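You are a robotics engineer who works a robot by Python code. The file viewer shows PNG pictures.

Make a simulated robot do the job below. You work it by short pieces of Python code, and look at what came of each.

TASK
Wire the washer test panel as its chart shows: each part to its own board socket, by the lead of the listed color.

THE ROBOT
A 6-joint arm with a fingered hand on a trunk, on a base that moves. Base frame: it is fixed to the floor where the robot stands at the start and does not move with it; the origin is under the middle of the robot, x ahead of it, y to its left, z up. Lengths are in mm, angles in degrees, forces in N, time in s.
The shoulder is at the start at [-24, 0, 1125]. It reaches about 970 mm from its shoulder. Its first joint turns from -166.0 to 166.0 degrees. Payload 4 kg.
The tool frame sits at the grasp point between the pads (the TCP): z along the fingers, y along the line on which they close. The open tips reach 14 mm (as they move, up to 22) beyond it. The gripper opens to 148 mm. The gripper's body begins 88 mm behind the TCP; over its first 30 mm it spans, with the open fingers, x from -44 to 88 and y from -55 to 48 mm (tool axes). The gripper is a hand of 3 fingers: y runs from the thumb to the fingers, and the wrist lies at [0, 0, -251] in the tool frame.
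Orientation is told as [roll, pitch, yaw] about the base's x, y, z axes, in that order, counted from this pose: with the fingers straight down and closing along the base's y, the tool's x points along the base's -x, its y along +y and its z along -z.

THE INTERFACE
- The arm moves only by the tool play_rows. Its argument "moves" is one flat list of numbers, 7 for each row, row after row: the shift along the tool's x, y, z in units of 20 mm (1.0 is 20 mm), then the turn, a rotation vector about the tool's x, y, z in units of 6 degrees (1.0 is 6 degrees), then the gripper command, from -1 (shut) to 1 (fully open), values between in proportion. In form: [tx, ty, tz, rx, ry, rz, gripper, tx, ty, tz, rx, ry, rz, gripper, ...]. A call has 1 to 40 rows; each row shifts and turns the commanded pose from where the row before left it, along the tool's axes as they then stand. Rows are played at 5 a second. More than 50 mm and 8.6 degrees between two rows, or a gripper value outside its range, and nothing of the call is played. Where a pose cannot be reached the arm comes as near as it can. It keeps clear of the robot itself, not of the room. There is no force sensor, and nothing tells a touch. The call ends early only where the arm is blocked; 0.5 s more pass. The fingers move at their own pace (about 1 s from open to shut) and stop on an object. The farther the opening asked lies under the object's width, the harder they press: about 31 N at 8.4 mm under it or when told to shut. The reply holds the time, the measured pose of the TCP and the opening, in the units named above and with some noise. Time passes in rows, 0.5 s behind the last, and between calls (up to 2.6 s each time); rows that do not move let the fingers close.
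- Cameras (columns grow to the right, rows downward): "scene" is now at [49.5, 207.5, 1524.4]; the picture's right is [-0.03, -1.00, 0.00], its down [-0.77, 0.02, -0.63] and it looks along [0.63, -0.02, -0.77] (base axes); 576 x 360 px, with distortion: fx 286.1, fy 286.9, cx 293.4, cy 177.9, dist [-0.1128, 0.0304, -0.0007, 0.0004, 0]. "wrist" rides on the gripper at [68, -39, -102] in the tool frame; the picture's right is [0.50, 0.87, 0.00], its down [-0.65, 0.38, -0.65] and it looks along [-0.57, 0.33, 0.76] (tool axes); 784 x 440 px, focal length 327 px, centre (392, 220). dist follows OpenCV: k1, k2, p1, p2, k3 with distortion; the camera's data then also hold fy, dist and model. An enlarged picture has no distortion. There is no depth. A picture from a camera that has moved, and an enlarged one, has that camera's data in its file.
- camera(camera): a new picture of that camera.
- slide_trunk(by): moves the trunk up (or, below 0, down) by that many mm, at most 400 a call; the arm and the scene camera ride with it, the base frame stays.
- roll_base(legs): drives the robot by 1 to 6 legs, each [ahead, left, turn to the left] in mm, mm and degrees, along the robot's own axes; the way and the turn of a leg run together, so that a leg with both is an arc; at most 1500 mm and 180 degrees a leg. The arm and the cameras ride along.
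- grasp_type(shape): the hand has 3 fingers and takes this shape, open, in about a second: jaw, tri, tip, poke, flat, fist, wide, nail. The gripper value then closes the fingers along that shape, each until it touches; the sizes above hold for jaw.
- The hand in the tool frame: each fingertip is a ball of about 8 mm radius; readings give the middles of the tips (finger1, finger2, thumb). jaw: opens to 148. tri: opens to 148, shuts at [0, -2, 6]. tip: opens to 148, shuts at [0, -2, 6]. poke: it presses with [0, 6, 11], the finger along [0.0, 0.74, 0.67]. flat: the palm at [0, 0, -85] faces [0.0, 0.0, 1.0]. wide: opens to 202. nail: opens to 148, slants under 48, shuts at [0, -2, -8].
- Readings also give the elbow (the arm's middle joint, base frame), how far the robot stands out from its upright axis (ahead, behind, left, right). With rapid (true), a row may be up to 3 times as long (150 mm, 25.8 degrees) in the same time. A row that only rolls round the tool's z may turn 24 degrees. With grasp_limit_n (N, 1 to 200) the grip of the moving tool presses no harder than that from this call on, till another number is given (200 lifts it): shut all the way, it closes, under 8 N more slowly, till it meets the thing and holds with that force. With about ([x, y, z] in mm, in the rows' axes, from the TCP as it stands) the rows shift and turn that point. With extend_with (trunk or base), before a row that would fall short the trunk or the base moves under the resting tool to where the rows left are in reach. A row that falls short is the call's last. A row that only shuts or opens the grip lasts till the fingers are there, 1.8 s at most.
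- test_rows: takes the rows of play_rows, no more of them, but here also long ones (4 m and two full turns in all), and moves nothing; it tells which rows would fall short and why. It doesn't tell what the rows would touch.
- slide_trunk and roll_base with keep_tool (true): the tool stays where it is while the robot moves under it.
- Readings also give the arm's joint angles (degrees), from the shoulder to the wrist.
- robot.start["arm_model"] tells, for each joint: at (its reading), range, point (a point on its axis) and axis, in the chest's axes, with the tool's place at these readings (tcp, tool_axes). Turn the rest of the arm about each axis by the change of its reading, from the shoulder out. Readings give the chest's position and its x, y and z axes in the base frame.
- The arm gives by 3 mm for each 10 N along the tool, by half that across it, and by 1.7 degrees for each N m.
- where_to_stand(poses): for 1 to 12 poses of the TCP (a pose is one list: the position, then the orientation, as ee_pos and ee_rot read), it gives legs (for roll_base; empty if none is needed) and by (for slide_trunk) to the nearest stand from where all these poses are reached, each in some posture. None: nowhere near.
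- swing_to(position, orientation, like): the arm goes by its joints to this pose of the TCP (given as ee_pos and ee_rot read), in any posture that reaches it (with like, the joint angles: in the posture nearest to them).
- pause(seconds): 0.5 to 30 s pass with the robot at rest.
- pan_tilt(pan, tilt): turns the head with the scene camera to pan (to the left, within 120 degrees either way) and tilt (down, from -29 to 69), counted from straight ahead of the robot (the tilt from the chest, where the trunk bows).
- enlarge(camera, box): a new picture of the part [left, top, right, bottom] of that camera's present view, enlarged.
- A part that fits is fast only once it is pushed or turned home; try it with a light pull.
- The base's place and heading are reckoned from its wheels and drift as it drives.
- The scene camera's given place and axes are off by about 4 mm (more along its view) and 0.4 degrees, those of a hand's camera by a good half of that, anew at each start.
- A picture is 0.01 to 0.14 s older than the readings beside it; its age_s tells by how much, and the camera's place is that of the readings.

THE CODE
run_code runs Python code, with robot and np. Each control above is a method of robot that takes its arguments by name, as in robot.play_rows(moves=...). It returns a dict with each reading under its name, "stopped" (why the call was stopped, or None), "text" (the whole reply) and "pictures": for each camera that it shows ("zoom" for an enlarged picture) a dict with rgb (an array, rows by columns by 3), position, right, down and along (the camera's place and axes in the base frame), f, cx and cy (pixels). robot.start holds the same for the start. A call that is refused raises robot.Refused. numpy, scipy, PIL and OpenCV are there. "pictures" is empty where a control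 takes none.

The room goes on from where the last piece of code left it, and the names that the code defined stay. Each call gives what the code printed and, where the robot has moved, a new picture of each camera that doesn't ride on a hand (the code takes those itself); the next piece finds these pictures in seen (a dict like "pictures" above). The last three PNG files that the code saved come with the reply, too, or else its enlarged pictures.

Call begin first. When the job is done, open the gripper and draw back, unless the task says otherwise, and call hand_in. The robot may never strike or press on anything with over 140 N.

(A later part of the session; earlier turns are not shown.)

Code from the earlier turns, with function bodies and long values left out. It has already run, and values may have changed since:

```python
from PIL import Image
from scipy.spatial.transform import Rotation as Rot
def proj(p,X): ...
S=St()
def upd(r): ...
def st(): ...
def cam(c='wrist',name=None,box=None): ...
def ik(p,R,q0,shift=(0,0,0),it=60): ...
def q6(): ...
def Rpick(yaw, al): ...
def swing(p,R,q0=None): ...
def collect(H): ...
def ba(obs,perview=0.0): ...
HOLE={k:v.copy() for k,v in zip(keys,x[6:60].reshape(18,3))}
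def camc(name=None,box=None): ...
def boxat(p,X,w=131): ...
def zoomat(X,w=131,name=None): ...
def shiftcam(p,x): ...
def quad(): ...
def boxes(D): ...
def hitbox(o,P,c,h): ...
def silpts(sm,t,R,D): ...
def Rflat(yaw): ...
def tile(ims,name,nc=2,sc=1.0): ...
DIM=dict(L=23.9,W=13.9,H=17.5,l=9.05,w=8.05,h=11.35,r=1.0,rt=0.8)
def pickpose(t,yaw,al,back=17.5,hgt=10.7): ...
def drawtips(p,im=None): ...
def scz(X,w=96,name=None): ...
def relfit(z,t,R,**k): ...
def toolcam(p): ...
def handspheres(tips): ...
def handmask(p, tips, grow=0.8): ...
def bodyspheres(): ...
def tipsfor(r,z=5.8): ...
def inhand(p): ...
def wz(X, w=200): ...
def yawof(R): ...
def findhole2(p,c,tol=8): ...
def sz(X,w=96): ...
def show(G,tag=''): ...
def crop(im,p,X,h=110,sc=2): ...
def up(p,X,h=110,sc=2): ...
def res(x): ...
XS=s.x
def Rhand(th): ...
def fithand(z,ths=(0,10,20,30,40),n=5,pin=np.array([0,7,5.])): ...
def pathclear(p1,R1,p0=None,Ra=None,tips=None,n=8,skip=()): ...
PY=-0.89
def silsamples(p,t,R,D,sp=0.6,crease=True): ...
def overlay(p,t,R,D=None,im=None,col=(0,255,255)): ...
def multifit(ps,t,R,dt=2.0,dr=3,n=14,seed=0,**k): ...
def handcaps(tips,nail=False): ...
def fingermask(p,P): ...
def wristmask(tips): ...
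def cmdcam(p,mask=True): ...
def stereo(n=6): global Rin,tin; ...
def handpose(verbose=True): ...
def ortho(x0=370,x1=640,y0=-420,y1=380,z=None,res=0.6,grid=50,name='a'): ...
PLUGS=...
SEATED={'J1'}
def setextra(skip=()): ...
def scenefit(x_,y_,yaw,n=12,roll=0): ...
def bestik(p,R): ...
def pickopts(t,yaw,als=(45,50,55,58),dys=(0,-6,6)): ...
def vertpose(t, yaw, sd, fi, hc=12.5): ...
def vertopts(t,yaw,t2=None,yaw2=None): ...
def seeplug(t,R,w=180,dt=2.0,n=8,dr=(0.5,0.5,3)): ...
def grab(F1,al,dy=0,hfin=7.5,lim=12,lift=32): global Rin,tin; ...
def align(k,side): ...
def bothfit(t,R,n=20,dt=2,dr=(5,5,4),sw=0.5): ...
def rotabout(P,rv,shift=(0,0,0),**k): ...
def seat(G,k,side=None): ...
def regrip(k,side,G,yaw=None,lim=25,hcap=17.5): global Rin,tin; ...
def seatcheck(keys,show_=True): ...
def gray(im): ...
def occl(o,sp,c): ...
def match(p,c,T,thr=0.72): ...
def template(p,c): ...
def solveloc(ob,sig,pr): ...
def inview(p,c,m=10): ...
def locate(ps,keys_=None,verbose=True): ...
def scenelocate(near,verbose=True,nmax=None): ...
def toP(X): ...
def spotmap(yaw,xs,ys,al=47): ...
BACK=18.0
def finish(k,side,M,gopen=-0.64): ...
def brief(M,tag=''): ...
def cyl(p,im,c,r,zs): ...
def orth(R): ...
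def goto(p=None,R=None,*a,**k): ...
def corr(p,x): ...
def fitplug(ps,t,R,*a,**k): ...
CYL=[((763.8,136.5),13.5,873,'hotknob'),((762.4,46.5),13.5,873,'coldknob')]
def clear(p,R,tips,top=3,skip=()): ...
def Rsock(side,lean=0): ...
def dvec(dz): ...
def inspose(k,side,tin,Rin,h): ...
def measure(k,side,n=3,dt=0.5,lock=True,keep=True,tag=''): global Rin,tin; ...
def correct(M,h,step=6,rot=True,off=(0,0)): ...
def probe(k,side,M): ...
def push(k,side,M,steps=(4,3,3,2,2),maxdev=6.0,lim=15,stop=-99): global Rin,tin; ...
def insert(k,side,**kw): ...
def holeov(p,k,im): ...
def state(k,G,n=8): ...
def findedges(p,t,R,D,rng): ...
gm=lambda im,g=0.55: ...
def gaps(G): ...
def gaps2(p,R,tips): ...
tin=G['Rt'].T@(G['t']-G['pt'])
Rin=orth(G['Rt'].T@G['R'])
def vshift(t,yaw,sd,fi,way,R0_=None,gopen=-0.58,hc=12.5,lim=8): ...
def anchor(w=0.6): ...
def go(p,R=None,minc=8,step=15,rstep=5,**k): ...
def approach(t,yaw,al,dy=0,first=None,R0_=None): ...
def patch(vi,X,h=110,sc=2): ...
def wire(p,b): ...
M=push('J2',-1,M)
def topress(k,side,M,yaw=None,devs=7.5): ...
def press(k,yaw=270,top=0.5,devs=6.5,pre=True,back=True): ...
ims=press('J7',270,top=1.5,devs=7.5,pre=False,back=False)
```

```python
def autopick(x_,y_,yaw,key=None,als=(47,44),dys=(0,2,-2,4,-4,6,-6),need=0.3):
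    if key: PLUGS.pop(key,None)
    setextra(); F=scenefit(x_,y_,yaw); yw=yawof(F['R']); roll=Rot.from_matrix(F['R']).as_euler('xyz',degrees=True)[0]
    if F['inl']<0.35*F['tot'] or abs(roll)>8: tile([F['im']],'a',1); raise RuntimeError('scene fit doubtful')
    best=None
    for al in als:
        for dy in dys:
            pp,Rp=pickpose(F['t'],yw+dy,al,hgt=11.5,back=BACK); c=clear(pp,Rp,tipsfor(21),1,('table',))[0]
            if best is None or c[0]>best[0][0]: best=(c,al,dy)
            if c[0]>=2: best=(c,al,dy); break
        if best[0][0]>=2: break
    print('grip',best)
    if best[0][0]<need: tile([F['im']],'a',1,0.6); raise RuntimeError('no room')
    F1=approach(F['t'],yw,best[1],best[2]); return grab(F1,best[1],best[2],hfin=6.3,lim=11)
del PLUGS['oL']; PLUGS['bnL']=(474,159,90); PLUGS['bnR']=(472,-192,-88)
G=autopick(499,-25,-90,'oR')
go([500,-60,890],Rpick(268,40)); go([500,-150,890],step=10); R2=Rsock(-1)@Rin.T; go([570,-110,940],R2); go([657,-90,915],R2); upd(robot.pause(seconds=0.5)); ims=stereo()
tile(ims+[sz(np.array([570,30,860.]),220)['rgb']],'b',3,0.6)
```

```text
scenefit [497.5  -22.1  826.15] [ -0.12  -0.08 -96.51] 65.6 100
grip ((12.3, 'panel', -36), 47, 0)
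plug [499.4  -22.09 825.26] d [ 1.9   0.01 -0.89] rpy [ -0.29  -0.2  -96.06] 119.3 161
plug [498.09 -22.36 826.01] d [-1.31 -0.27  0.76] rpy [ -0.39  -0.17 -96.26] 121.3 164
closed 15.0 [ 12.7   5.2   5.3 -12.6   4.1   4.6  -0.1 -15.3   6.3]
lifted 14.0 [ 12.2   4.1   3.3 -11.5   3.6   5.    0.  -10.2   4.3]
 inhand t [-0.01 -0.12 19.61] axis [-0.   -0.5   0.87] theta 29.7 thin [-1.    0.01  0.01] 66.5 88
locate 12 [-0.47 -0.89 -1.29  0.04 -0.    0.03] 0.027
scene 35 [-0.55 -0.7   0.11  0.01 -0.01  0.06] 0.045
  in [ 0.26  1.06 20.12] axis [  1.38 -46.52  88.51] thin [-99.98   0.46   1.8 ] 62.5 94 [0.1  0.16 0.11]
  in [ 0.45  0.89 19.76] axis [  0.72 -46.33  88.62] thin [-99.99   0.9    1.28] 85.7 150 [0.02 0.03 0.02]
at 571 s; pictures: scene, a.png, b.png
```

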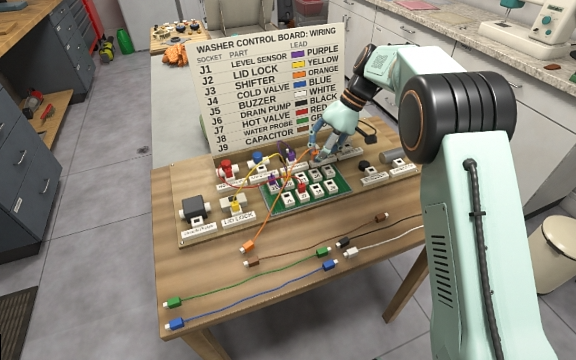

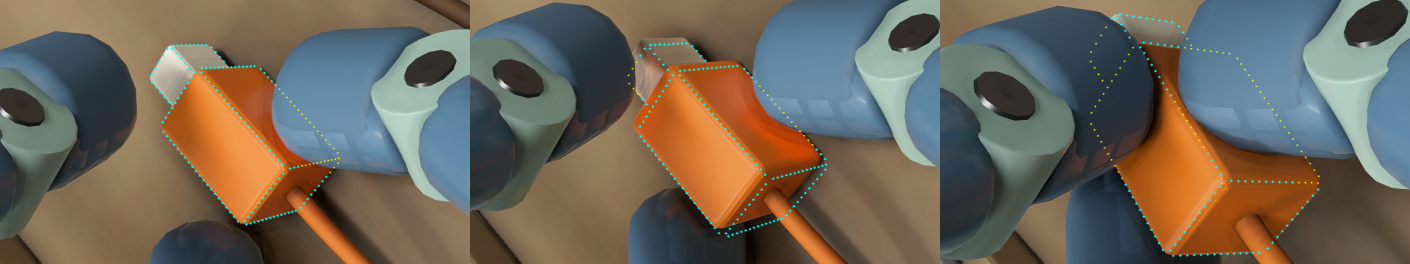

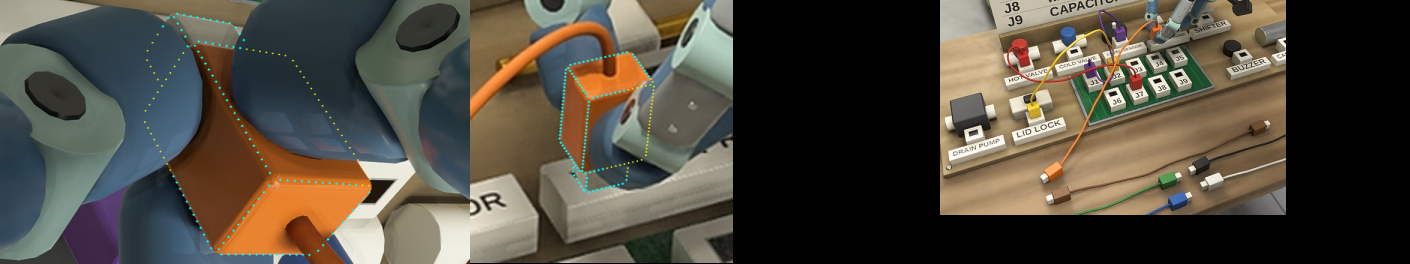

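```python
def complete(k,side,M,yaw=None):
    if M['why']=='home' and M['e'][2]<-8.2:
        ims=[finish(k,side,M)]; return ims
    if M['e'][2]<-4.6 and M['why']!='lost': return topress(k,side,M,yaw)
    tile([M['im']],'a',1); raise RuntimeError('not deep enough')
go(*inspose('J4',-1,tin,Rin,14),step=10); go(*inspose('J3',-1,tin,Rin,14),step=8,minc=5)
M=insert('J3',-1); ims=complete('J3',-1,M); tile([M['im0']]+ims,'a',4,0.45)
```

```text
tip [-1.2 -1.5 13.6] rot [ 0. -0.  0.] bz -0.0 q 56 n 12
 tip [-0.8 -0.3  8.1] rot [-0.  0. -0.] bz 0.2 q 58 n 9
 tip [1.3 0.5 3.1] rot [ 0. -0.  0.] bz 0.7 q 62 n 9
 tip [-0.  -0.2  1.8] rot [ 0. -0.  0.] bz 0.0 q 61 n 8
probe tip [ 0.2 -0.3 -1.8] rot [ 0. -0.  0.] bz 1.1 q 47 n 7
push tip [ 0.8  0.  -3.1] rot [ 1. -3.  1.] bz 2.9 q 49 n 8
push tip [ 0.6  0.5 -5.2] rot [ 3. -2.  0.] bz 3.5 q 53 n 9
push tip [ 0.6  0.5 -6.7] rot [ 3. -2. -0.] bz 4.7 q 51 n 9
push tip [ 0.7  0.6 -7.2] rot [ 4. -3.  1.] bz 5.9 q 50 n 11
push tip [ 0.8  0.6 -7.9] rot [ 4. -4.  2.] bz 6.8 q 45 n 8
force dev 6.8 slip [-0.23  2.61 -1.1 ]
press (height,dev) [(1.5, 2.5), (1.4, 5.3), (0.7, 7.6)] w 5.5
J3 seat [ 0.06  0.17 -0.22] [-0.59  1.51 -0.47] 110.3 183
at 595 s; pictures: scene, a.png
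```

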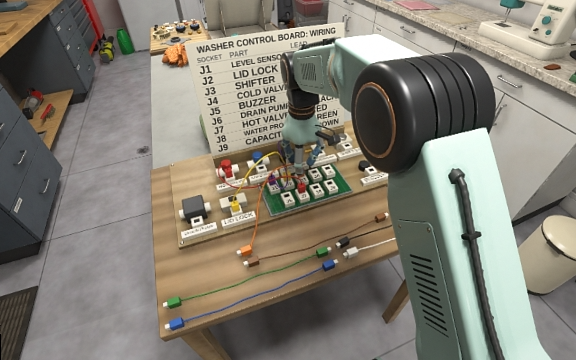

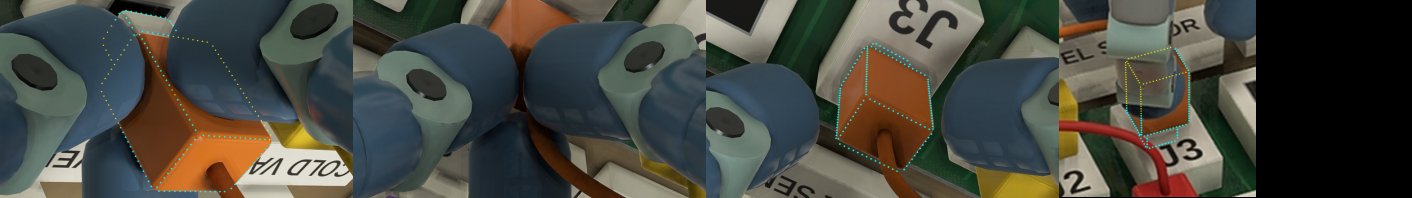

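```python
def leave_right():
    goto(S.cp+[0,-10,15],step=8,quiet=True); go(S.cp+[-10,-70,35]); go([540,-260,1040],Rpick(240,0),step=25,rstep=7)
leave_right(); ortho(380,720,-230,370,res=0.65);
```

```text
at 600 s; pictures: scene, a.png
```

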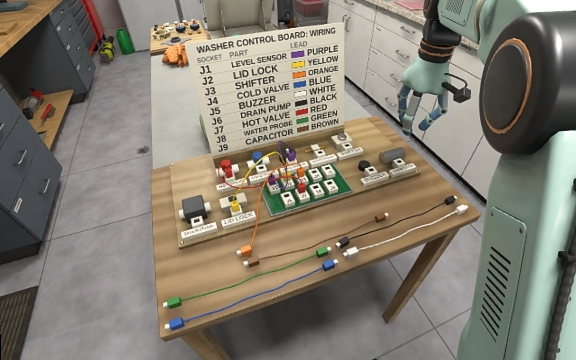

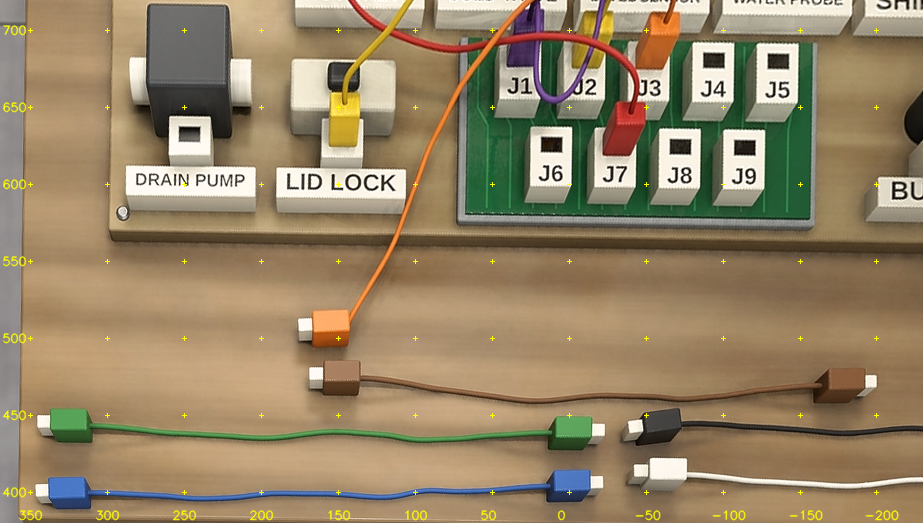

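```python
PLUGS['oL']=(506,166,90); PLUGS['kL']=(441,-47,98); del PLUGS['bnL']
G=autopick(472,-192,-88,'bnR')
go([478,-230,885],Rpick(270,42)); go([485,-405,885],step=10); R2=Rsock(-1)@Rin.T; go([520,-350,930],Rpick(270,5)); go([595,-280,915],R2); upd(robot.pause(seconds=0.5)); ims=stereo()
tile(ims+[sz(np.array([520,-150,860.]),220)['rgb']],'b',3,0.6)
```

```text
scenefit [ 469.02 -187.28  826.15] [  0.36   0.96 -89.05] 95.0 178
grip ((36.9, 'wL', -59), 47, 0)
plug [ 470.72 -191.    826.07] d [ 1.7  -3.71 -0.08] rpy [ -0.15  -0.23 -89.57] 119.6 165
plug [ 470.65 -189.84  826.63] d [-0.07  1.16  0.55] rpy [ -0.25  -0.04 -89.78] 112.9 159
closed 15.3 [ 13.3   4.1   4.9 -12.8   4.    5.    0.4 -14.7   5.8]
dev [-1.53  0.99 -1.99] [0.1  0.3  0.18]
lifted 13.6 [ 11.    4.1   4.1 -11.2   2.8   4.    0.3  -7.6   3.2]
 inhand t [-0.79  2.26 20.49] axis [ 0.04 -0.47  0.88] theta 28.2 thin [-1.   -0.01  0.04] 44.1 52
locate 4 [-0.65 -0.8  -2.   -0.04  0.03 -0.04] 0.015
scene 31 [-0.24 -0.36 -0.38 -0.01 -0.01  0.04] 0.042
  in [-0.47  2.97 21.77] axis [  3.97 -42.58  90.39] thin [-99.8    2.74   5.67] 55.7 74 [0.13 0.23 0.13]
  in [ 0.66  1.34 19.36] axis [  0.53 -44.51  89.55] thin [-99.97   1.74   1.46] 75.9 138 [0.03 0.04 0.02]
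at 620 s; pictures: scene, a.png, b.png
```

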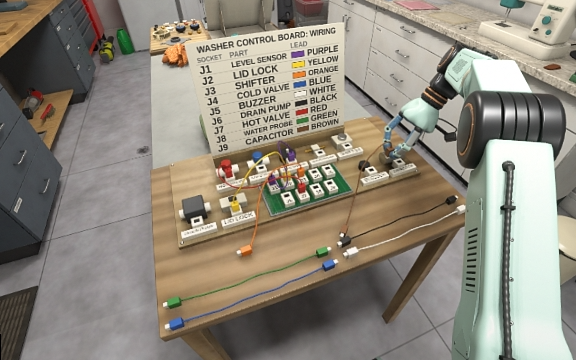

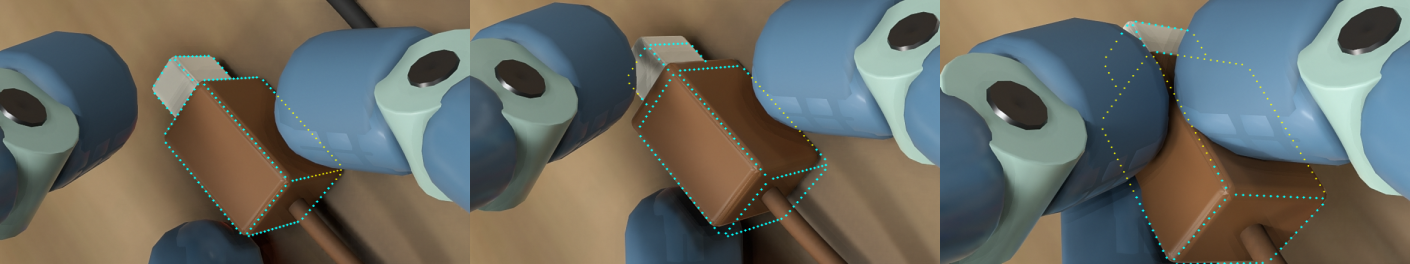

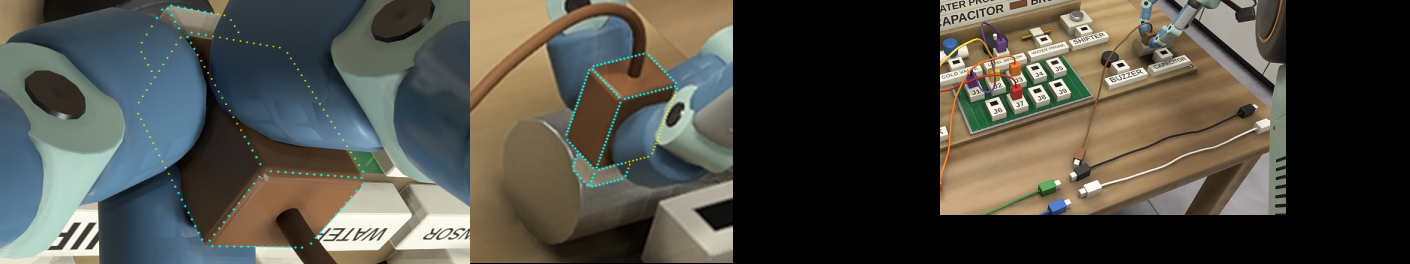

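```python
print(clear(*inspose('cap',-1,tin,Rin,-8.5),S.tips,4))
go(*inspose('cap',-1,tin,Rin,18),step=10)
M=insert('cap',-1); ims=complete('cap',-1,M); tile([M['im0']]+ims,'a',4,0.45)
```

```text
[(-0.5, 'cap', 4), (2.2, 'capc', 2), (2.5, 'capc', 5), (10.7, 'labelsR', 6)]
 tip [ 0.7 -0.5 17.9] rot [ 0. -0. -0.] bz -0.6 q 54 n 6
 tip [0.  0.3 7.7] rot [-0.  0.  0.] bz -0.8 q 43 n 5
 tip [-0.3 -1.   2.7] rot [-0. -0. -0.] bz -0.5 q 55 n 7
 tip [0.1 0.1 2.4] rot [-0.  0. -0.] bz -0.6 q 56 n 7
probe tip [ 0.4 -0.3 -1.9] rot [-0.  0. -0.] bz -0.1 q 30 n 6
push tip [-0.4  0.5 -3.4] rot [2. 2. 0.] bz 2.1 q 45 n 7
push tip [-0.6  0.6 -5. ] rot [2. 2. 0.] bz 3.4 q 45 n 8
push tip [-0.5  0.8 -8.6] rot [2. 2. 1.] bz 2.3 q 45 n 5
push tip [-0.5  0.8 -8.9] rot [2. 2. 1.] bz 4.0 q 44 n 5
home dev 4.6 slip [ 0.1   2.06 -0.56]
pull tip [-0.6  0.6 -8.8] rot [1. 2. 1.] bz -2.3 q 42 n 5
hand rose 0.3 of 2.5
dev [-1.56 -2.16 -0.21] [-0.06  0.3   0.07]
SHORT elbow: [640.6, -91.1, 1054.1]
out of reach, approached as far as the arm can: row 3 (row 3: the arm is stretched; short by 6.0 mm and 0.0 degrees)
joints allow a turn about the tool's z of: [290.0, -50.0]
trunk travel left (down, up): [-135.0, 182.0]
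robot x, y, heading: [295.9, -111.4, 47.1]
stands out: [569.0, 317.0, 358.0, 526.0]
chest position: [252.4, -156.7, 993.9]
chest axes: [[0.6675, 0.71
Traceback (most recent call last):
  File "code113", line 4, in complete
    ims=[finish(k,side,M)]; return ims
         ~~~~~~^^^^^^^^^^
  File "code76", line 6, in finish
    im=wz(HOLE[k]+[0,0,10]-ba,170)['rgb']; goto(S.cp-S.cR[:,2]*25+[0,0,25],step=8); return im
                                           ~~~~^^^^^^^^^^^^^^^^^^^^^^^^^^^^^^^^^^^
  File "code83", line 8, in goto
    def goto(p=None,R=None,*a,**k): return _goto(p,None if R is None else orth(R),*a,**k)
                                           ~~~~~^^^^^^^^^^^^^^^^^^^^^^^^^^^^^^^^^^^^^^^^^
  File "code21", line 8, in goto
    print('SHORT',r['text'][r['text'].find('elbow'):][:400]); S.cp=S.p.copy(); S.cR=S.R.copy(); raise RuntimeError('stopped')
                                                                                                ^^^^^^^^^^^^^^^^^^^^^^^^^^^^^
RuntimeError: stopped
at 637 s; pictures: scene, 2645_zoom.png, 2646_zoom.png, 2650_zoom.png
```

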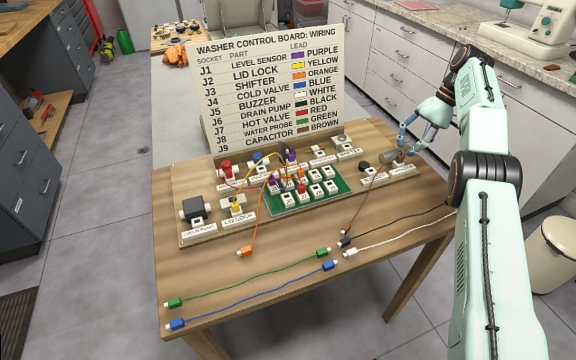

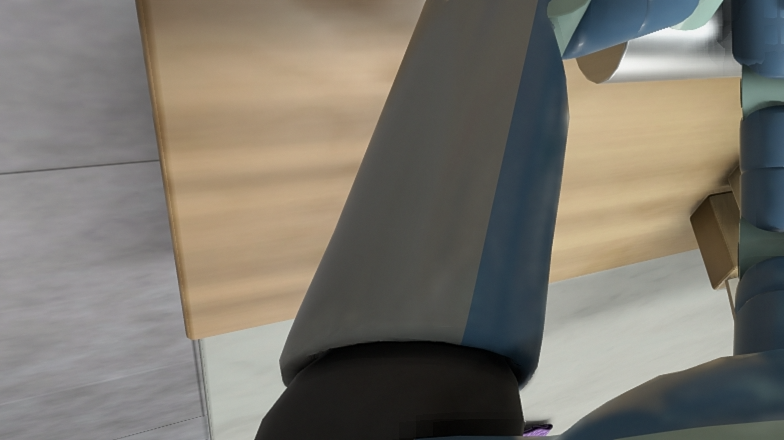

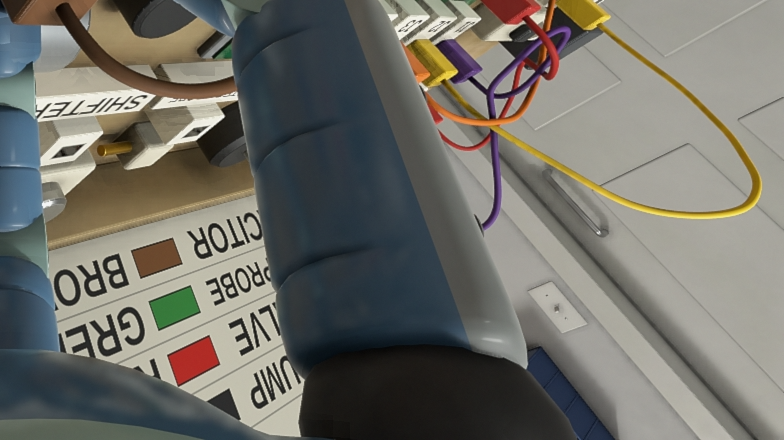

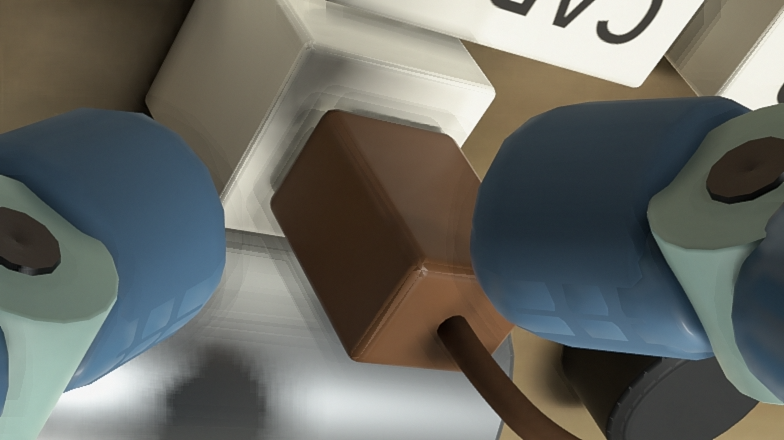

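```python
q=q6(); print(q)
qn,e=ik(np.array([520,-280,960.]),Rpick(265,-10),[30,40,60,30,70,-100]); print(qn,e)
swing([520,-280,980.],Rpick(265,-10),qn); S.cp=S.p.copy(); S.cR=S.R.copy(); st()
tn=np.array([0,1,20.])
for sh in ((0,0,0),(50,0,0),(70,0,0),(50,-50,0),(70,-40,0)):
    out=[]
    for k,sd in (('shift',-1),('water',-1),('cold',-1),('drain',1),('J6',1)):
        p,R=inspose(k,sd,tn,Rhand(28),45); q,e=ik(p,R,[10,40,60,20*-sd,80,100*sd],sh); out.append((k,int(q[2]),int(q[4]),round(e)))
    for x_,y_,yaw in ((402,-13,-90),(411,-51,90),(450,170,120),(450,-300,-120)):
        p,R=pickpose([x_,y_],yaw,47); q,e=ik(p,R,[0,25,110,50*np.sign(yaw),60,30*np.sign(yaw)],sh); out.append((int(q[2]),int(q[4]),round(e)))
    print(sh,out)
Image.fromarray(camc()['rgb']).save('a.png')
```

```text
[  42.4   65.3   10.3   29.8  111.4 -123.5]
[  38.54   21.92   78.66   15.97   76.47 -127.86] 0.0025664409952279883
p [ 519.66 -279.52  979.8 ] eul [10.2  0.1 -5. ] w 28.1 q [38.7, 21.4, 0.0, 76.3, 15.9, 79.4, -127.2] t 639.0
(0, 0, 0) [('shift', 10, 108, 58), ('water', 30, 96, 12), ('cold', 45, 83, 0), ('drain', 48, 95, 0), ('J6', 82, 73, 0), (126, 66, 0), (118, 72, 0), (105, 71, 0), (102, 63, 0)]
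(50, 0, 0) [('shift', 9, 109, 4), ('water', 47, 90, 0), ('cold', 65, 75, 0), ('drain', 65, 89, 0), ('J6', 94, 70, 0), (134, 65, 0), (125, 70, 0), (116, 67, 0), (112, 59, 0)]
(70, 0, 0) [('shift', 34, 99, 0), ('water', 55, 87, 0), ('cold', 72, 73, 0), ('drain', 70, 87, 0), ('J6', 98, 69, 0), (137, 64, 0), (128, 70, 0), (120, 65, 0), (116, 57, 0)]
(50, -50, 0) [('shift', 38, 95, 0), ('water', 55, 85, 0), ('cold', 67, 72, 0), ('drain', 53, 95, 0), ('J6', 90, 73, 0), (129, 69, 0), (131, 66, 0), (115, 64, 0), (114, 62, 0)]
(70, -40, 0) [('shift', 46, 93, 0), ('water', 61, 83, 0), ('cold', 73, 70, 0), ('drain', 61, 92, 0), ('J6', 95, 71, 0), (133, 67, 0), (133, 67, 0), (119, 63, 0), (118, 60, 0)]
at 639 s; pictures: scene, a.png
```

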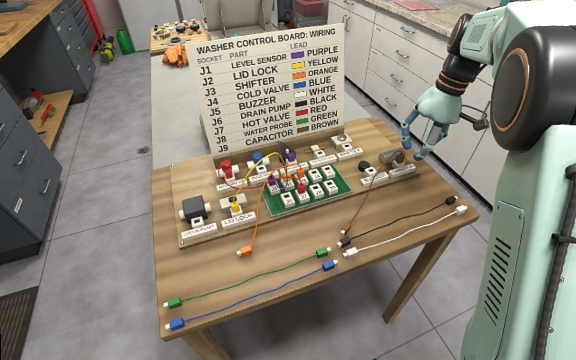

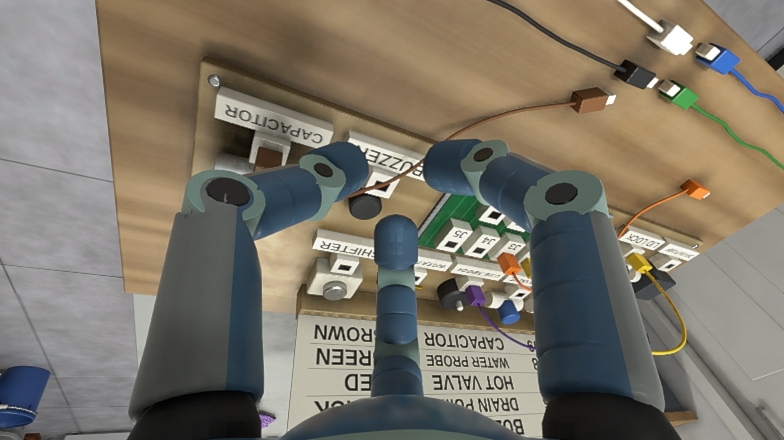

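```python
go([450,-150,1080],Rpick(180,0),step=30,rstep=7)
upd(robot.pan_tilt(pan=-65,tilt=69)); a=cam('scene')['rgb']; upd(robot.pan_tilt(pan=-26,tilt=46))
tile([a,camc()['rgb']],'a',2)
```

```text
at 645 s; pictures: scene, a.png
```

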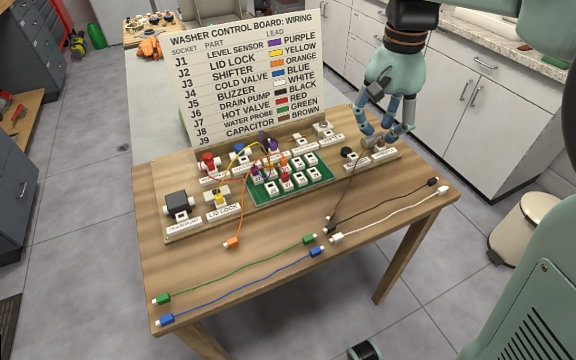

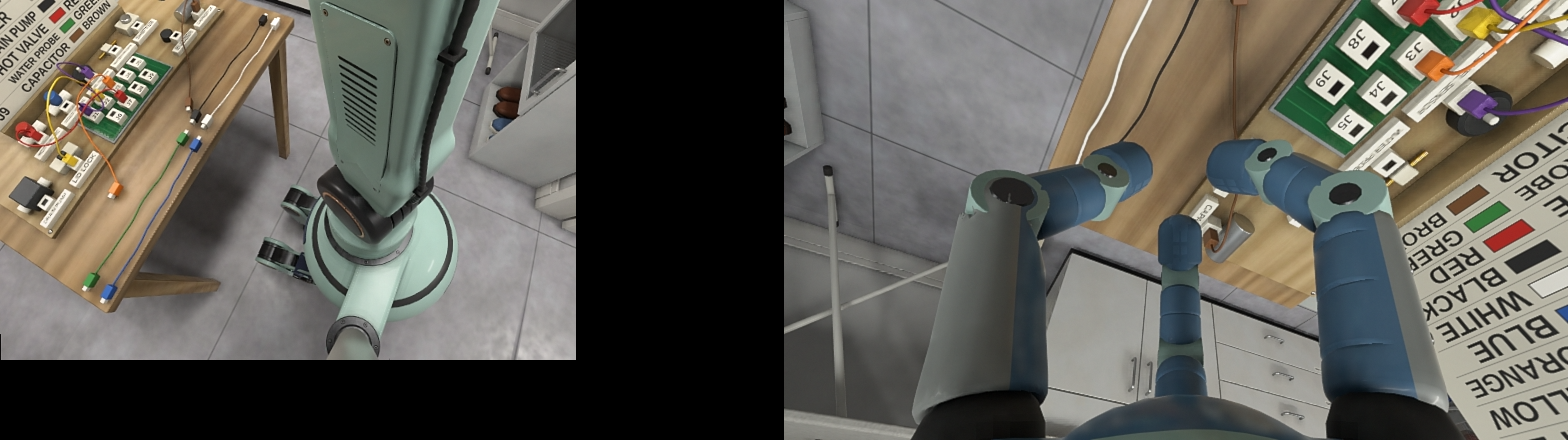

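```python
r=upd(robot.roll_base(legs=[[65,-35,0]])); print(r['robot x, y, heading'],r['stopped']); S.cp=S.p.copy(); S.cR=S.R.copy(); st()
reg=[]
for p,R in (([590,-200,985],Rpick(180,0)),([560,-230,985],Rpick(240,0)),([540,-80,1010],Rpick(240,0)),([520,170,1010],Rpick(255,0))):
    go(p,R,step=30,rstep=7); ps=quad(); ob=[]
    for k,c in HOLE.items():
        if k in SEATED: continue
        for q in ps:
            if inview(q,c) and np.linalg.norm(c-q['position'])<350:
                b=findhole2(q,c,8)
                if b is not None: ob.append((k,c,q,proj(q,b[0]))); break
    x0,e=solveloc(ob,0.1,(4,0.15)) if ob else (np.zeros(6),0)
    ps2=[shiftcam(q,x0) for q in ps]; x1=locate(ps2,verbose=False); xs=x0+(x1 if x1 is not None else 0); print(len(ob),S.nloc,xs); reg.append((ps[0]['position'],xs))
Image.fromarray(np.zeros((8,8,3),np.uint8)).save('a.png')
```

```text
[362.6, -87.1, 46.8] None
p [ 514.24 -183.53 1080.4 ] eul [  0.2  -0.3 -90.1] w 28.1 q [25.0, -4.7, 0.0, 94.7, 4.7, 79.3, -25.2] t 646.5
2 6 [ 1.08  0.14 -0.38  0.04  0.02  0.07]
3 9 [-0.46  0.12 -1.2   0.05 -0.    0.  ]
3 4 [ 0.7  -0.18  0.46 -0.01 -0.04 -0.01]
1 0 [-0.85  0.47 -0.76  0.01  0.01 -0.  ]
at 654 s; pictures: scene, a.png
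```

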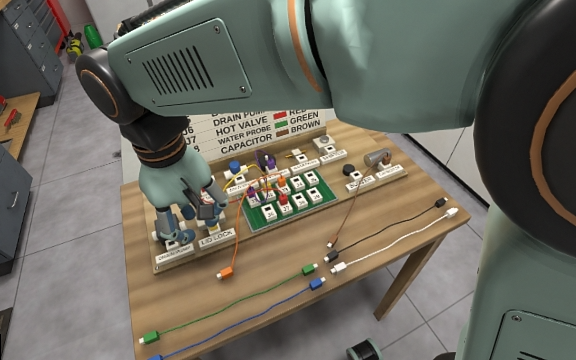

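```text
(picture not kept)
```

```python
def park(): go([560,-330,1060],Rpick(240,0),step=30,rstep=7)
go([520,100,1080]); park(); upd(robot.pan_tilt(pan=-22,tilt=52))
f=corr(cam('scene'),XS); ob=[]
for k,c in HOLE.items():
    if k in SEATED: continue
    u,v=proj(f,c); l=int(u-48);t_=int(v-30); p=corr(cam('scene',None,[l,t_,l+96,t_+60]),XS); b=findhole2(p,c,10)
    if b is not None: ob.append((k,c,p,proj(p,b[0]))); print(k,(b[0]-c)[:2],end='; ')
xs,e=solveloc(ob,0.1,(2,0.2)); print(xs,e)
def absorb(xs):
    global XS
    f0=cam('scene'); f1=shiftcam(corr(f0,XS),xs); C0=orth(np.stack([f0[k] for k in ('right','down','along')],1)); C1=np.stack([f1[k] for k in ('right','down','along')],1)
    XS=np.r_[C0.T@(f1['position']-f0['position']),Rot.from_matrix(C0.T@C1).as_rotvec(degrees=True)]
absorb(xs); xs=scenelocate(HOLE['J4']); absorb(xs); print(XS)
ortho(380,660,-420,370,res=0.7);
```

```text
J4 [-0.54 -0.32]; J5 [-0.58 -0.3 ]; J6 [-0.46 -0.33]; J8 [-0.47 -0.23]; J9 [-0.73 -0.08]; cold [-0.47 -0.51]; water [-0.66 -0.4 ]; shift [-0.58 -0.38]; buzz [-0.84 -0.12]; drain [-0.2  -0.27]; [ 0.62 -0.11  0.46 -0.01  0.04  0.06] 0.03682386315312156
scene 36 [-0.84 -0.65 -0.21  0.02 -0.06  0.06] 0.038
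[-0.12  5.16  4.6  -0.61 -0.22  0.33]
at 660 s; pictures: scene, a.png
```

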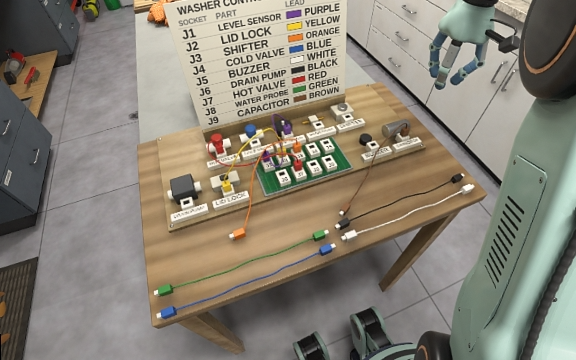

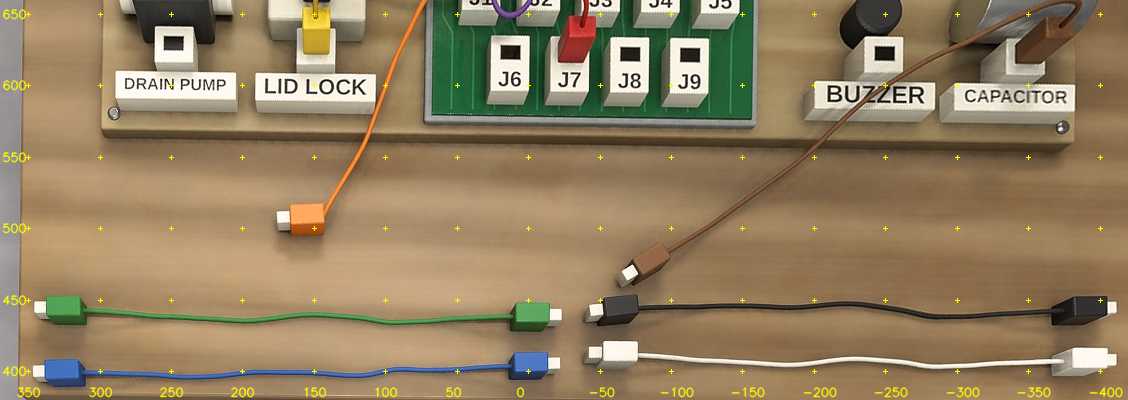

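```python
PLUGS['bnL']=(472,-74,122); PLUGS['kL']=(441,-49,95); PLUGS.pop('oL',None); setextra()
F=scenefit(506,166,90)
go([470,60,1000],Rpick(180,0),step=30,rstep=7); go([470,215,930],Rpick(200,0),step=20)
tile([F['im'],wz(F['t']+[10,-25,0],300)['rgb']],'a',2,0.8)
```

```text
scenefit [505.53 167.01 826.15] [ 0.36 -0.29 92.18] 129.8 203
at 666 s; pictures: scene, a.png
```

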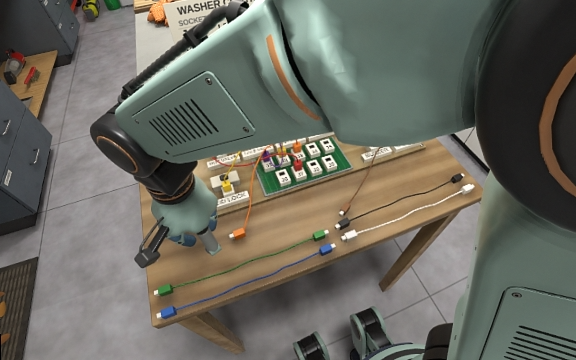

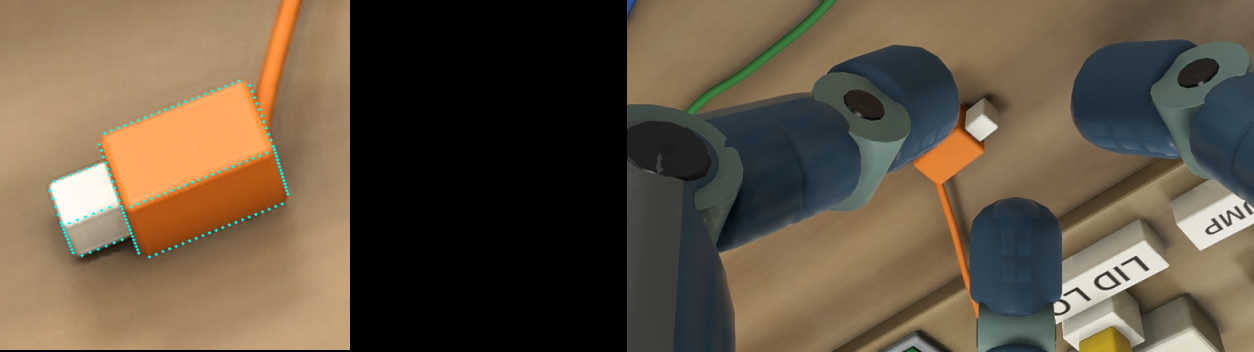

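```python
go([480,180,960],Rpick(140,10),step=20,rstep=7)
G=autopick(505.5,167,92,None,dys=(4,6,2,0))
```

```text
scenefit [505.58 166.95 826.15] [ 0.57 -0.56 92.26] 130.2 199
grip ((8.5, 'panel', -36), 47, 4)
plug [505.62 171.06 824.92] d [ 0.04  4.1  -1.23] rpy [-0.49  0.07 91.69] 123.8 167
plug [506.15 169.92 825.66] d [ 0.53 -1.13  0.74] rpy [-0.64  0.15 91.39] 134.6 167
dev [-2.05  0.86  1.38] [0.17 0.32 0.01]
closed 16.0 [ 11.8   3.4   5.8 -14.6   5.2   4.3  -0.1 -17.8   6.7]
lifted 13.8 [ 12.2   4.    5.3 -12.4   6.    5.3   0.8 -10.    4.2]
 inhand t [-0.42 -1.32 21.93] axis [ 0.03 -0.52  0.85] theta 31.5 thin [-1.    0.02  0.05] 68.9 93
at 678 s; pictures: scene, a.png
```

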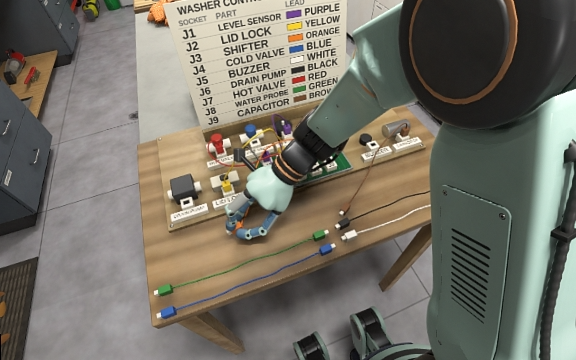

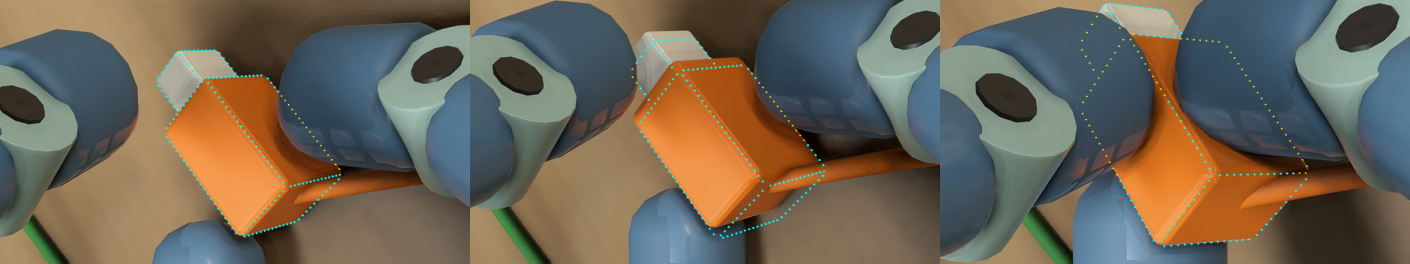

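```python
go([505,130,920],Rpick(120,20)); go([490,10,990],Rpick(180,-5)); go([550,-160,990],Rpick(235,-20)); R2=Rsock(-1)@Rin.T; go([665,-190,920],R2); upd(robot.pause(seconds=0.5)); ims=stereo()
def leantable(k,side=-1):
    for tl in (0,4,7,10):
        out=[]
        for h in (-3,-5.5,-8.5):
            R=Rsock(side,tl)@Rin.T; p=HOLE[k]+[0,0,h]-R@(tin+Rin[:,0]*9); out.append(clear(p,R,S.tips,1,(k,))[0][:2])
        print(tl,out)
leantable('shift')
ps=[patch(8,[760,-222,860]),patch(6,[760,-222,860]),up(sz(np.array([760,-222,860.])),np.array([760,-222,860.]),73,3)]
tile(ims,'b',2,0.55); tile([cyl(p,p['rgb'].copy(),(758.5,-223.3),13,(857,866.5)) for p in ps],'a',3,0.7)
```

```text
locate 13 [ 0.25 -0.85 -0.78  0.12 -0.02  0.09] 0.033
scene 31 [-0.19 -0.18 -0.14  0.01 -0.02  0.01] 0.033
  in [ 4.8  -4.   13.23] axis [ -8.2  -45.12  88.86] thin [-99.49  -1.49  -9.93] 50.4 65 [0.11 0.13 0.1 ]
  in [ 5.12 -4.17 12.77] axis [ -8.5  -44.15  89.32] thin [-99.51  -0.82  -9.87] 50.9 75 [0.05 0.04 0.03]
0 [(-7.3, 'shiftknob'), (-9.6, 'shiftknob'), (-10.2, 'shiftknob')]
4 [(-6.1, 'shiftknob'), (-7.6, 'shiftknob'), (-8.9, 'shiftknob')]
7 [(-4.9, 'shiftknob'), (-6.1, 'shiftknob'), (-7.8, 'shiftknob')]
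10 [(-3.6, 'shiftknob'), (-4.5, 'shiftknob'), (-6.4, 'shiftknob')]
at 689 s; pictures: scene, b.png, a.png
```

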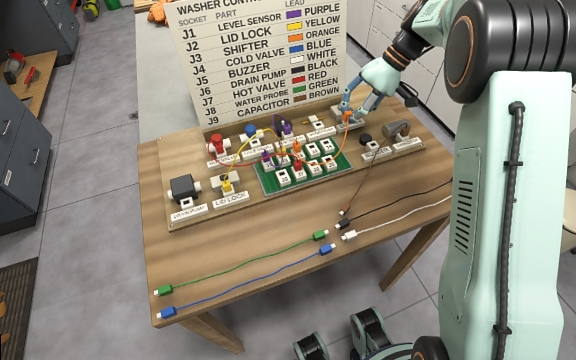

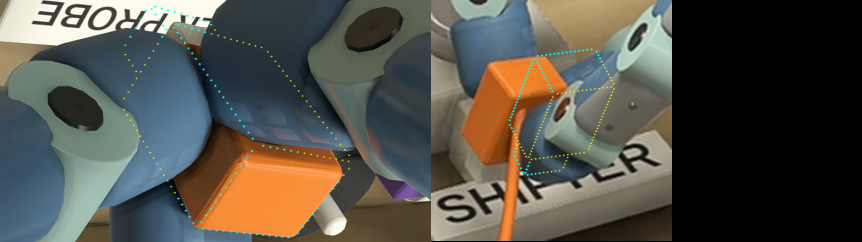

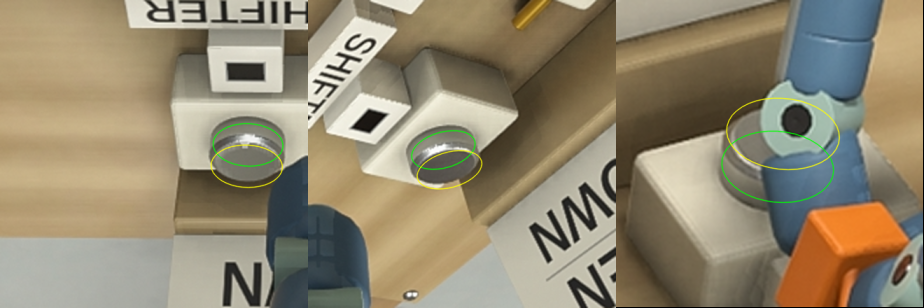

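```python
CYL[-1]=((758.5,-223.3),13,864,'shiftknob')
def stereo(n=6,wide=False):
    global tin,Rin
    pt,Rt,ok=handpose(False)
    z=wz(S.cp+S.cR@np.array([0,3,11.]),150); z['cp']=pt; z['cR']=Rt; z=cmdcam(z); c=pt+Rt@np.array([0,2,16.])
    x2=scenelocate(pt,False); s=sz(c); s=up(shiftcam(s,x2) if x2 is not None else s,c,73,3); sp=handspheres(S.tips); sp[:,:3]=sp[:,:3]@Rt.T+pt; s['mask']=sp; s['wt']=0.7
    starts=[(tin,Rin)]+[(np.array([0,5.,4.5])+Rhand(th)[:,0]*15.5-Rhand(th)[:,2]*3.5,Rhand(th)) for th in ((14,20,26,32) if wide else (21,28))]
    G=max((multifit([z,s],pt+Rt@t,Rt@R,dt=1.0,dr=(2,2,2),n=n,seed=i) for i,(t,R) in enumerate(starts)),key=lambda F:F['inl'])
    tin=Rt.T@(G['t']-pt); Rin=orth(Rt.T@G['R']); print('stereo',tin,'axis',Rin[:,0]*100,'thin',Rin[:,1]*100,G['inl'],G['tot'],G['sd'][:3],'n',S.nloc)
    ims=[overlay(z,G['t'],G['R']),overlay(s,G['t'],G['R'])]
    if G['inl']<58 or abs(tin[0])>2.5: tile(ims,'a',2,0.8); raise RuntimeError('stereo doubtful')
    return ims
print(S.tips.ravel()); ims=stereo(8,True); leantable('shift'); tile(ims+[sz(np.array([660,-140,870.]),130)['rgb']],'a',3,0.7)
```

```text
[ 10.6   2.4   5.1 -13.2   4.3   4.7   0.1  -6.7   3.3]
stereo [-0.41  1.75 22.14] axis [ -1.82 -38.12  92.43] thin [-99.84   5.64   0.36] 81.5 152 [0.03 0.04 0.02] n 13
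0 [(2.0, 'shiftknob'), (0.1, 'shiftknob'), (-1.6, 'shiftknob')]
4 [(3.9, 'shiftknob'), (2.1, 'shiftknob'), (0.4, 'shiftknob')]
7 [(5.2, 'shiftknob'), (3.6, 'shiftknob'), (1.9, 'shiftknob')]
10 [(6.6, 'shiftknob'), (5.0, 'shiftknob'), (3.4, 'shiftknob')]
at 689 s; pictures: a.png
```

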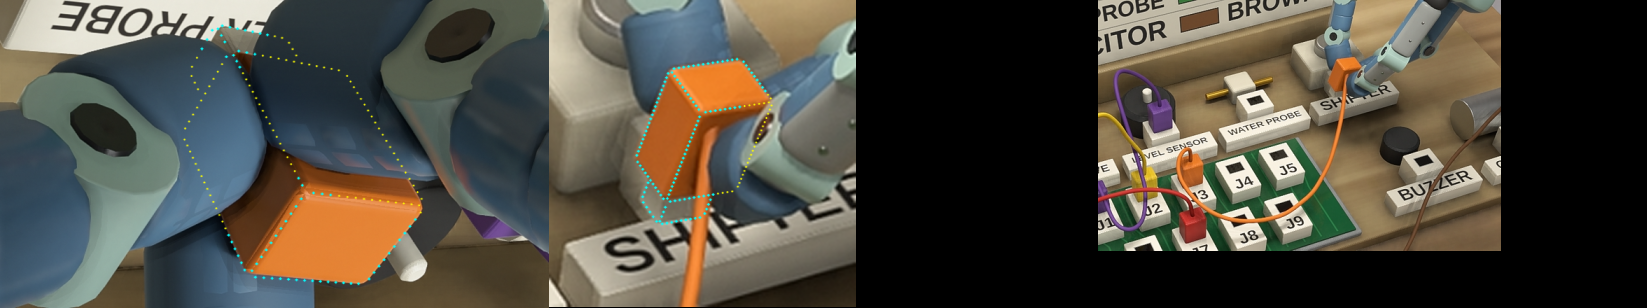

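```python
S.lean=4; go(*inspose('shift',-1,tin,Rin,18),step=10)
M=insert('shift',-1); im=sz(np.array([660,-140,870.]),130)['rgb']; ims=complete('shift',-1,M); S.lean=0; tile([M['im0']]+ims,'a',4,0.45); tile([im],'b',1,0.8)
```

```text
tip [-0.7  0.7 17.5] rot [ 0.  0. -0.] bz 0.0 q 36 n 12
 tip [-0.3 -0.2  7.9] rot [ 0.  0. -0.] bz -0.1 q 39 n 13
 tip [-0.4 -0.3  2.8] rot [ 0. -0. -0.] bz 0.2 q 44 n 13
probe tip [ 0.   0.2 -1.6] rot [ 1. -0. -1.] bz 1.4 q 36 n 13
push tip [-0.4  1.1 -3.2] rot [4. 1. 1.] bz 3.2 q 48 n 12
push tip [-0.6  0.9 -4.9] rot [4. 1. 1.] bz 4.3 q 47 n 13
push tip [-0.8  1.  -7.8] rot [5. 2. 1.] bz 4.3 q 48 n 13
push tip [-0.8  1.3 -8.6] rot [6. 2. 1.] bz 5.4 q 47 n 13
push tip [-0.6  1.3 -9. ] rot [5. 3. 1.] bz 6.9 q 47 n 13
home dev 6.7 slip [ 0.44  2.19 -0.56]
pull tip [-1.3  0.6 -8.5] rot [3. 3. 1.] bz -0.5 q 45 n 13
hand rose 0.88 of 2.5
dev [-3.28 -2.09 -0.7 ] [-0.11  0.36 -0.21]
at 706 s; pictures: scene, a.png, b.png
```

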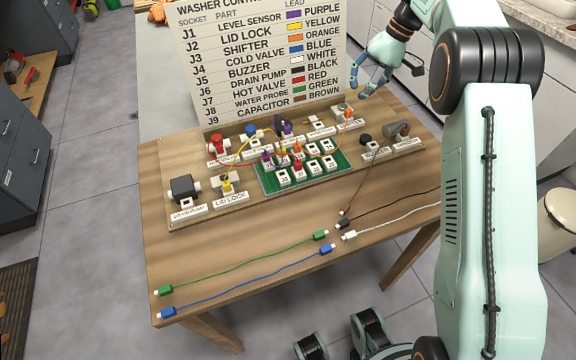

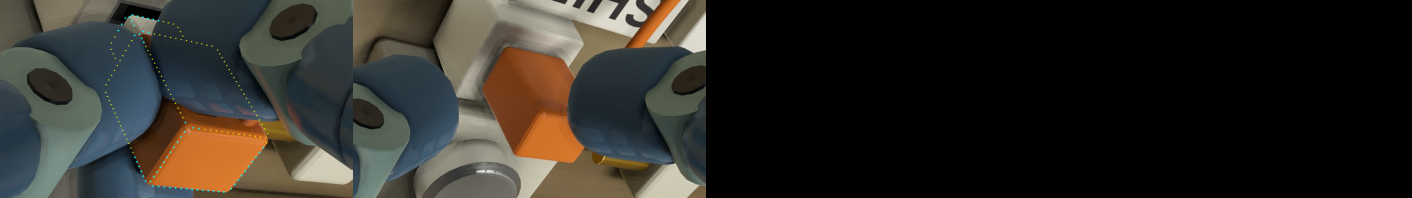

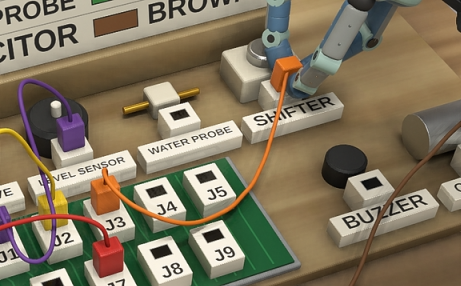

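```python
anchor(); ims=press('shift',270,top=1.0,devs=7,pre=False,back=True); go(S.cp+[-50,-20,30]); park()
tile(ims[1:]+[sz(np.array([650,-110,860.]),130)['rgb']],'a',3,0.7)
```

```text
press (height,dev) [(1.5, 2.5), (0.9, 4.9), (0.7, 7.6)] w 5.5
shift seat [ 0.16  0.21 -0.03] [-0.76 -2.03  0.97] 119.3 178
at 720 s; pictures: scene, a.png
```

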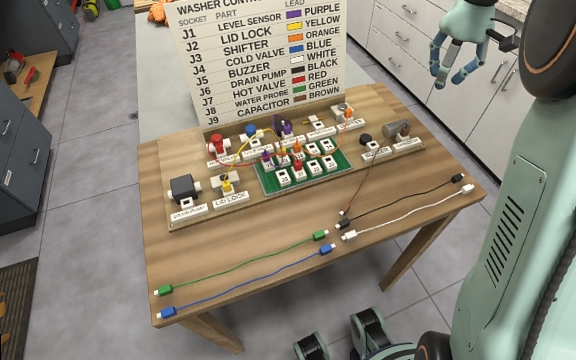

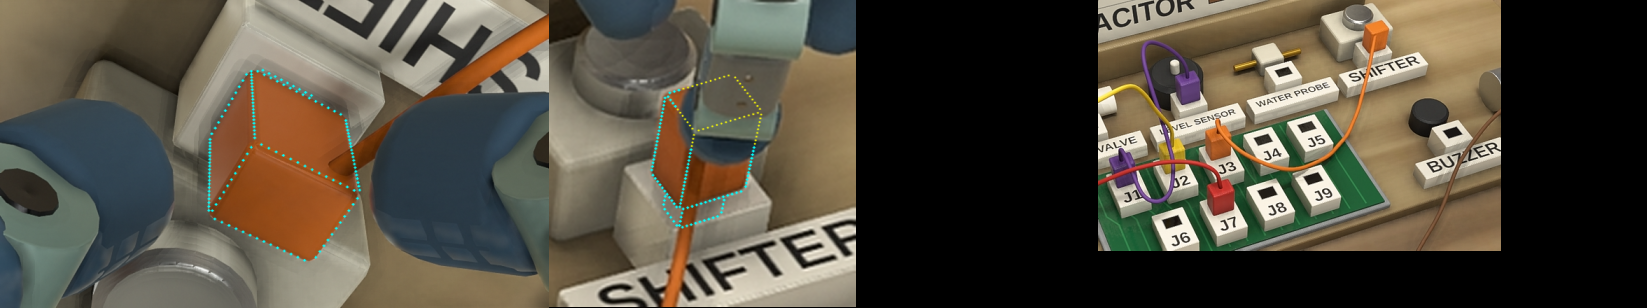

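```python
PLUGS.pop('gR'); setextra(); F=scenefit(439,-15,-90); Fb=scenefit(405,-13,-89); PLUGS['bR']=(*Fb['t'][:2],yawof(Fb['R'])); setextra()
pickopts(F['t'],yawof(F['R']),(47,),(0,4,8)); vertopts(F['t'],yawof(F['R']),[490,-20],-85); tile([F['im'],Fb['im']],'a',2,0.4)
```

```text
scenefit [437.8  -12.65 826.15] [  0.91  -0.85 -91.13] 113.2 195
scenefit [403.99 -11.57 826.15] [  1.01  -1.18 -89.47] 113.5 187
47 0 [(-8.5, 'bR', 0), (17.3, 'kL', 7), (25.0, 'wL', 7)] [-35.  18. 127. -46.  69. -18.]
47 4 [(-10.2, 'bR', 0), (17.3, 'kL', 7), (25.2, 'wL', 7)] [-36.  17. 129. -48.  68. -19.]
47 8 [(-10.2, 'bR', 0), (17.3, 'kL', 7), (25.4, 'wL', 7)] [-37.  16. 131. -51.  66. -19.]
1 0 [(-1.0, 'bR', 3), (0.8, 'wL', -6)] [ -6.  -3. 138.  -2.  34.  69.] [(9.4, 'kL', -6), (13.0, 'bnL', -6)]
1 1 [(-0.9, 'bR', 3), (5.3, 'wL', -3)] [ -6.  -3. 138.  -2.  34. -51.] [(12.1, 'kL', -3), (18.6, 'bnL', -11)]
1 2 [(-1.0, 'bR', 3), (0.8, 'wL', -6)] [  -6.   -3.  138.   -2.   34. -171.] [(9.4, 'kL', -6), (13.0, 'bnL', -6)]
-1 0 [(-8.6, 'bR', 0), (4.7, 'kL', 0)] [  -6.   -2.  136.   -2.   34. -111.] [(20.0, 'kL', -6), (28.9, 'bnL', -3)]
-1 1 [(-8.6, 'bR', 0), (3.0, 'kL', -2)] [ -6.  -2. 136.  -2.  34. 129.] [(20.0, 'kL', -6), (27.0, 'bnL', -6)]
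-1 2 [(-7.3, 'bR', 0), (3.0, 'kL', -2)] [ -6.  -2. 136.  -2.  34.   9.] [(22.1, 'kL', -3), (27.0, 'bnL', -6)]
at 720 s; pictures: a.png
```

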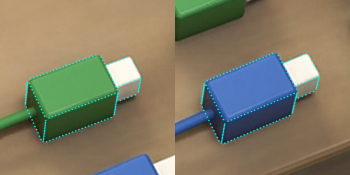

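```python
go([470,-120,1020],Rpick(240,0),step=30)
vshift(F['t'],yawof(F['R']),1,1,[(488,-22,-86,8)],hc=13.5,gopen=-0.61)
go([500,-220,1020],Rpick(240,0),step=30); ortho(380,560,-120,120,res=0.6,name='b');
```

```text
dev [-1.   -1.82 -1.9 ] [0.05 0.09 0.13]
plug [439.03 -11.86 825.89] d [ 1.23  0.79 -0.26] rpy [ -0.01  -0.18 -90.84] 136.5 164
held 17.8 [ 12.1   5.5   3.4 -15.4   8.5   5.7   0.  -12.6   3.6]
lifted 16.9
at 736 s; pictures: scene, a.png, b.png
```

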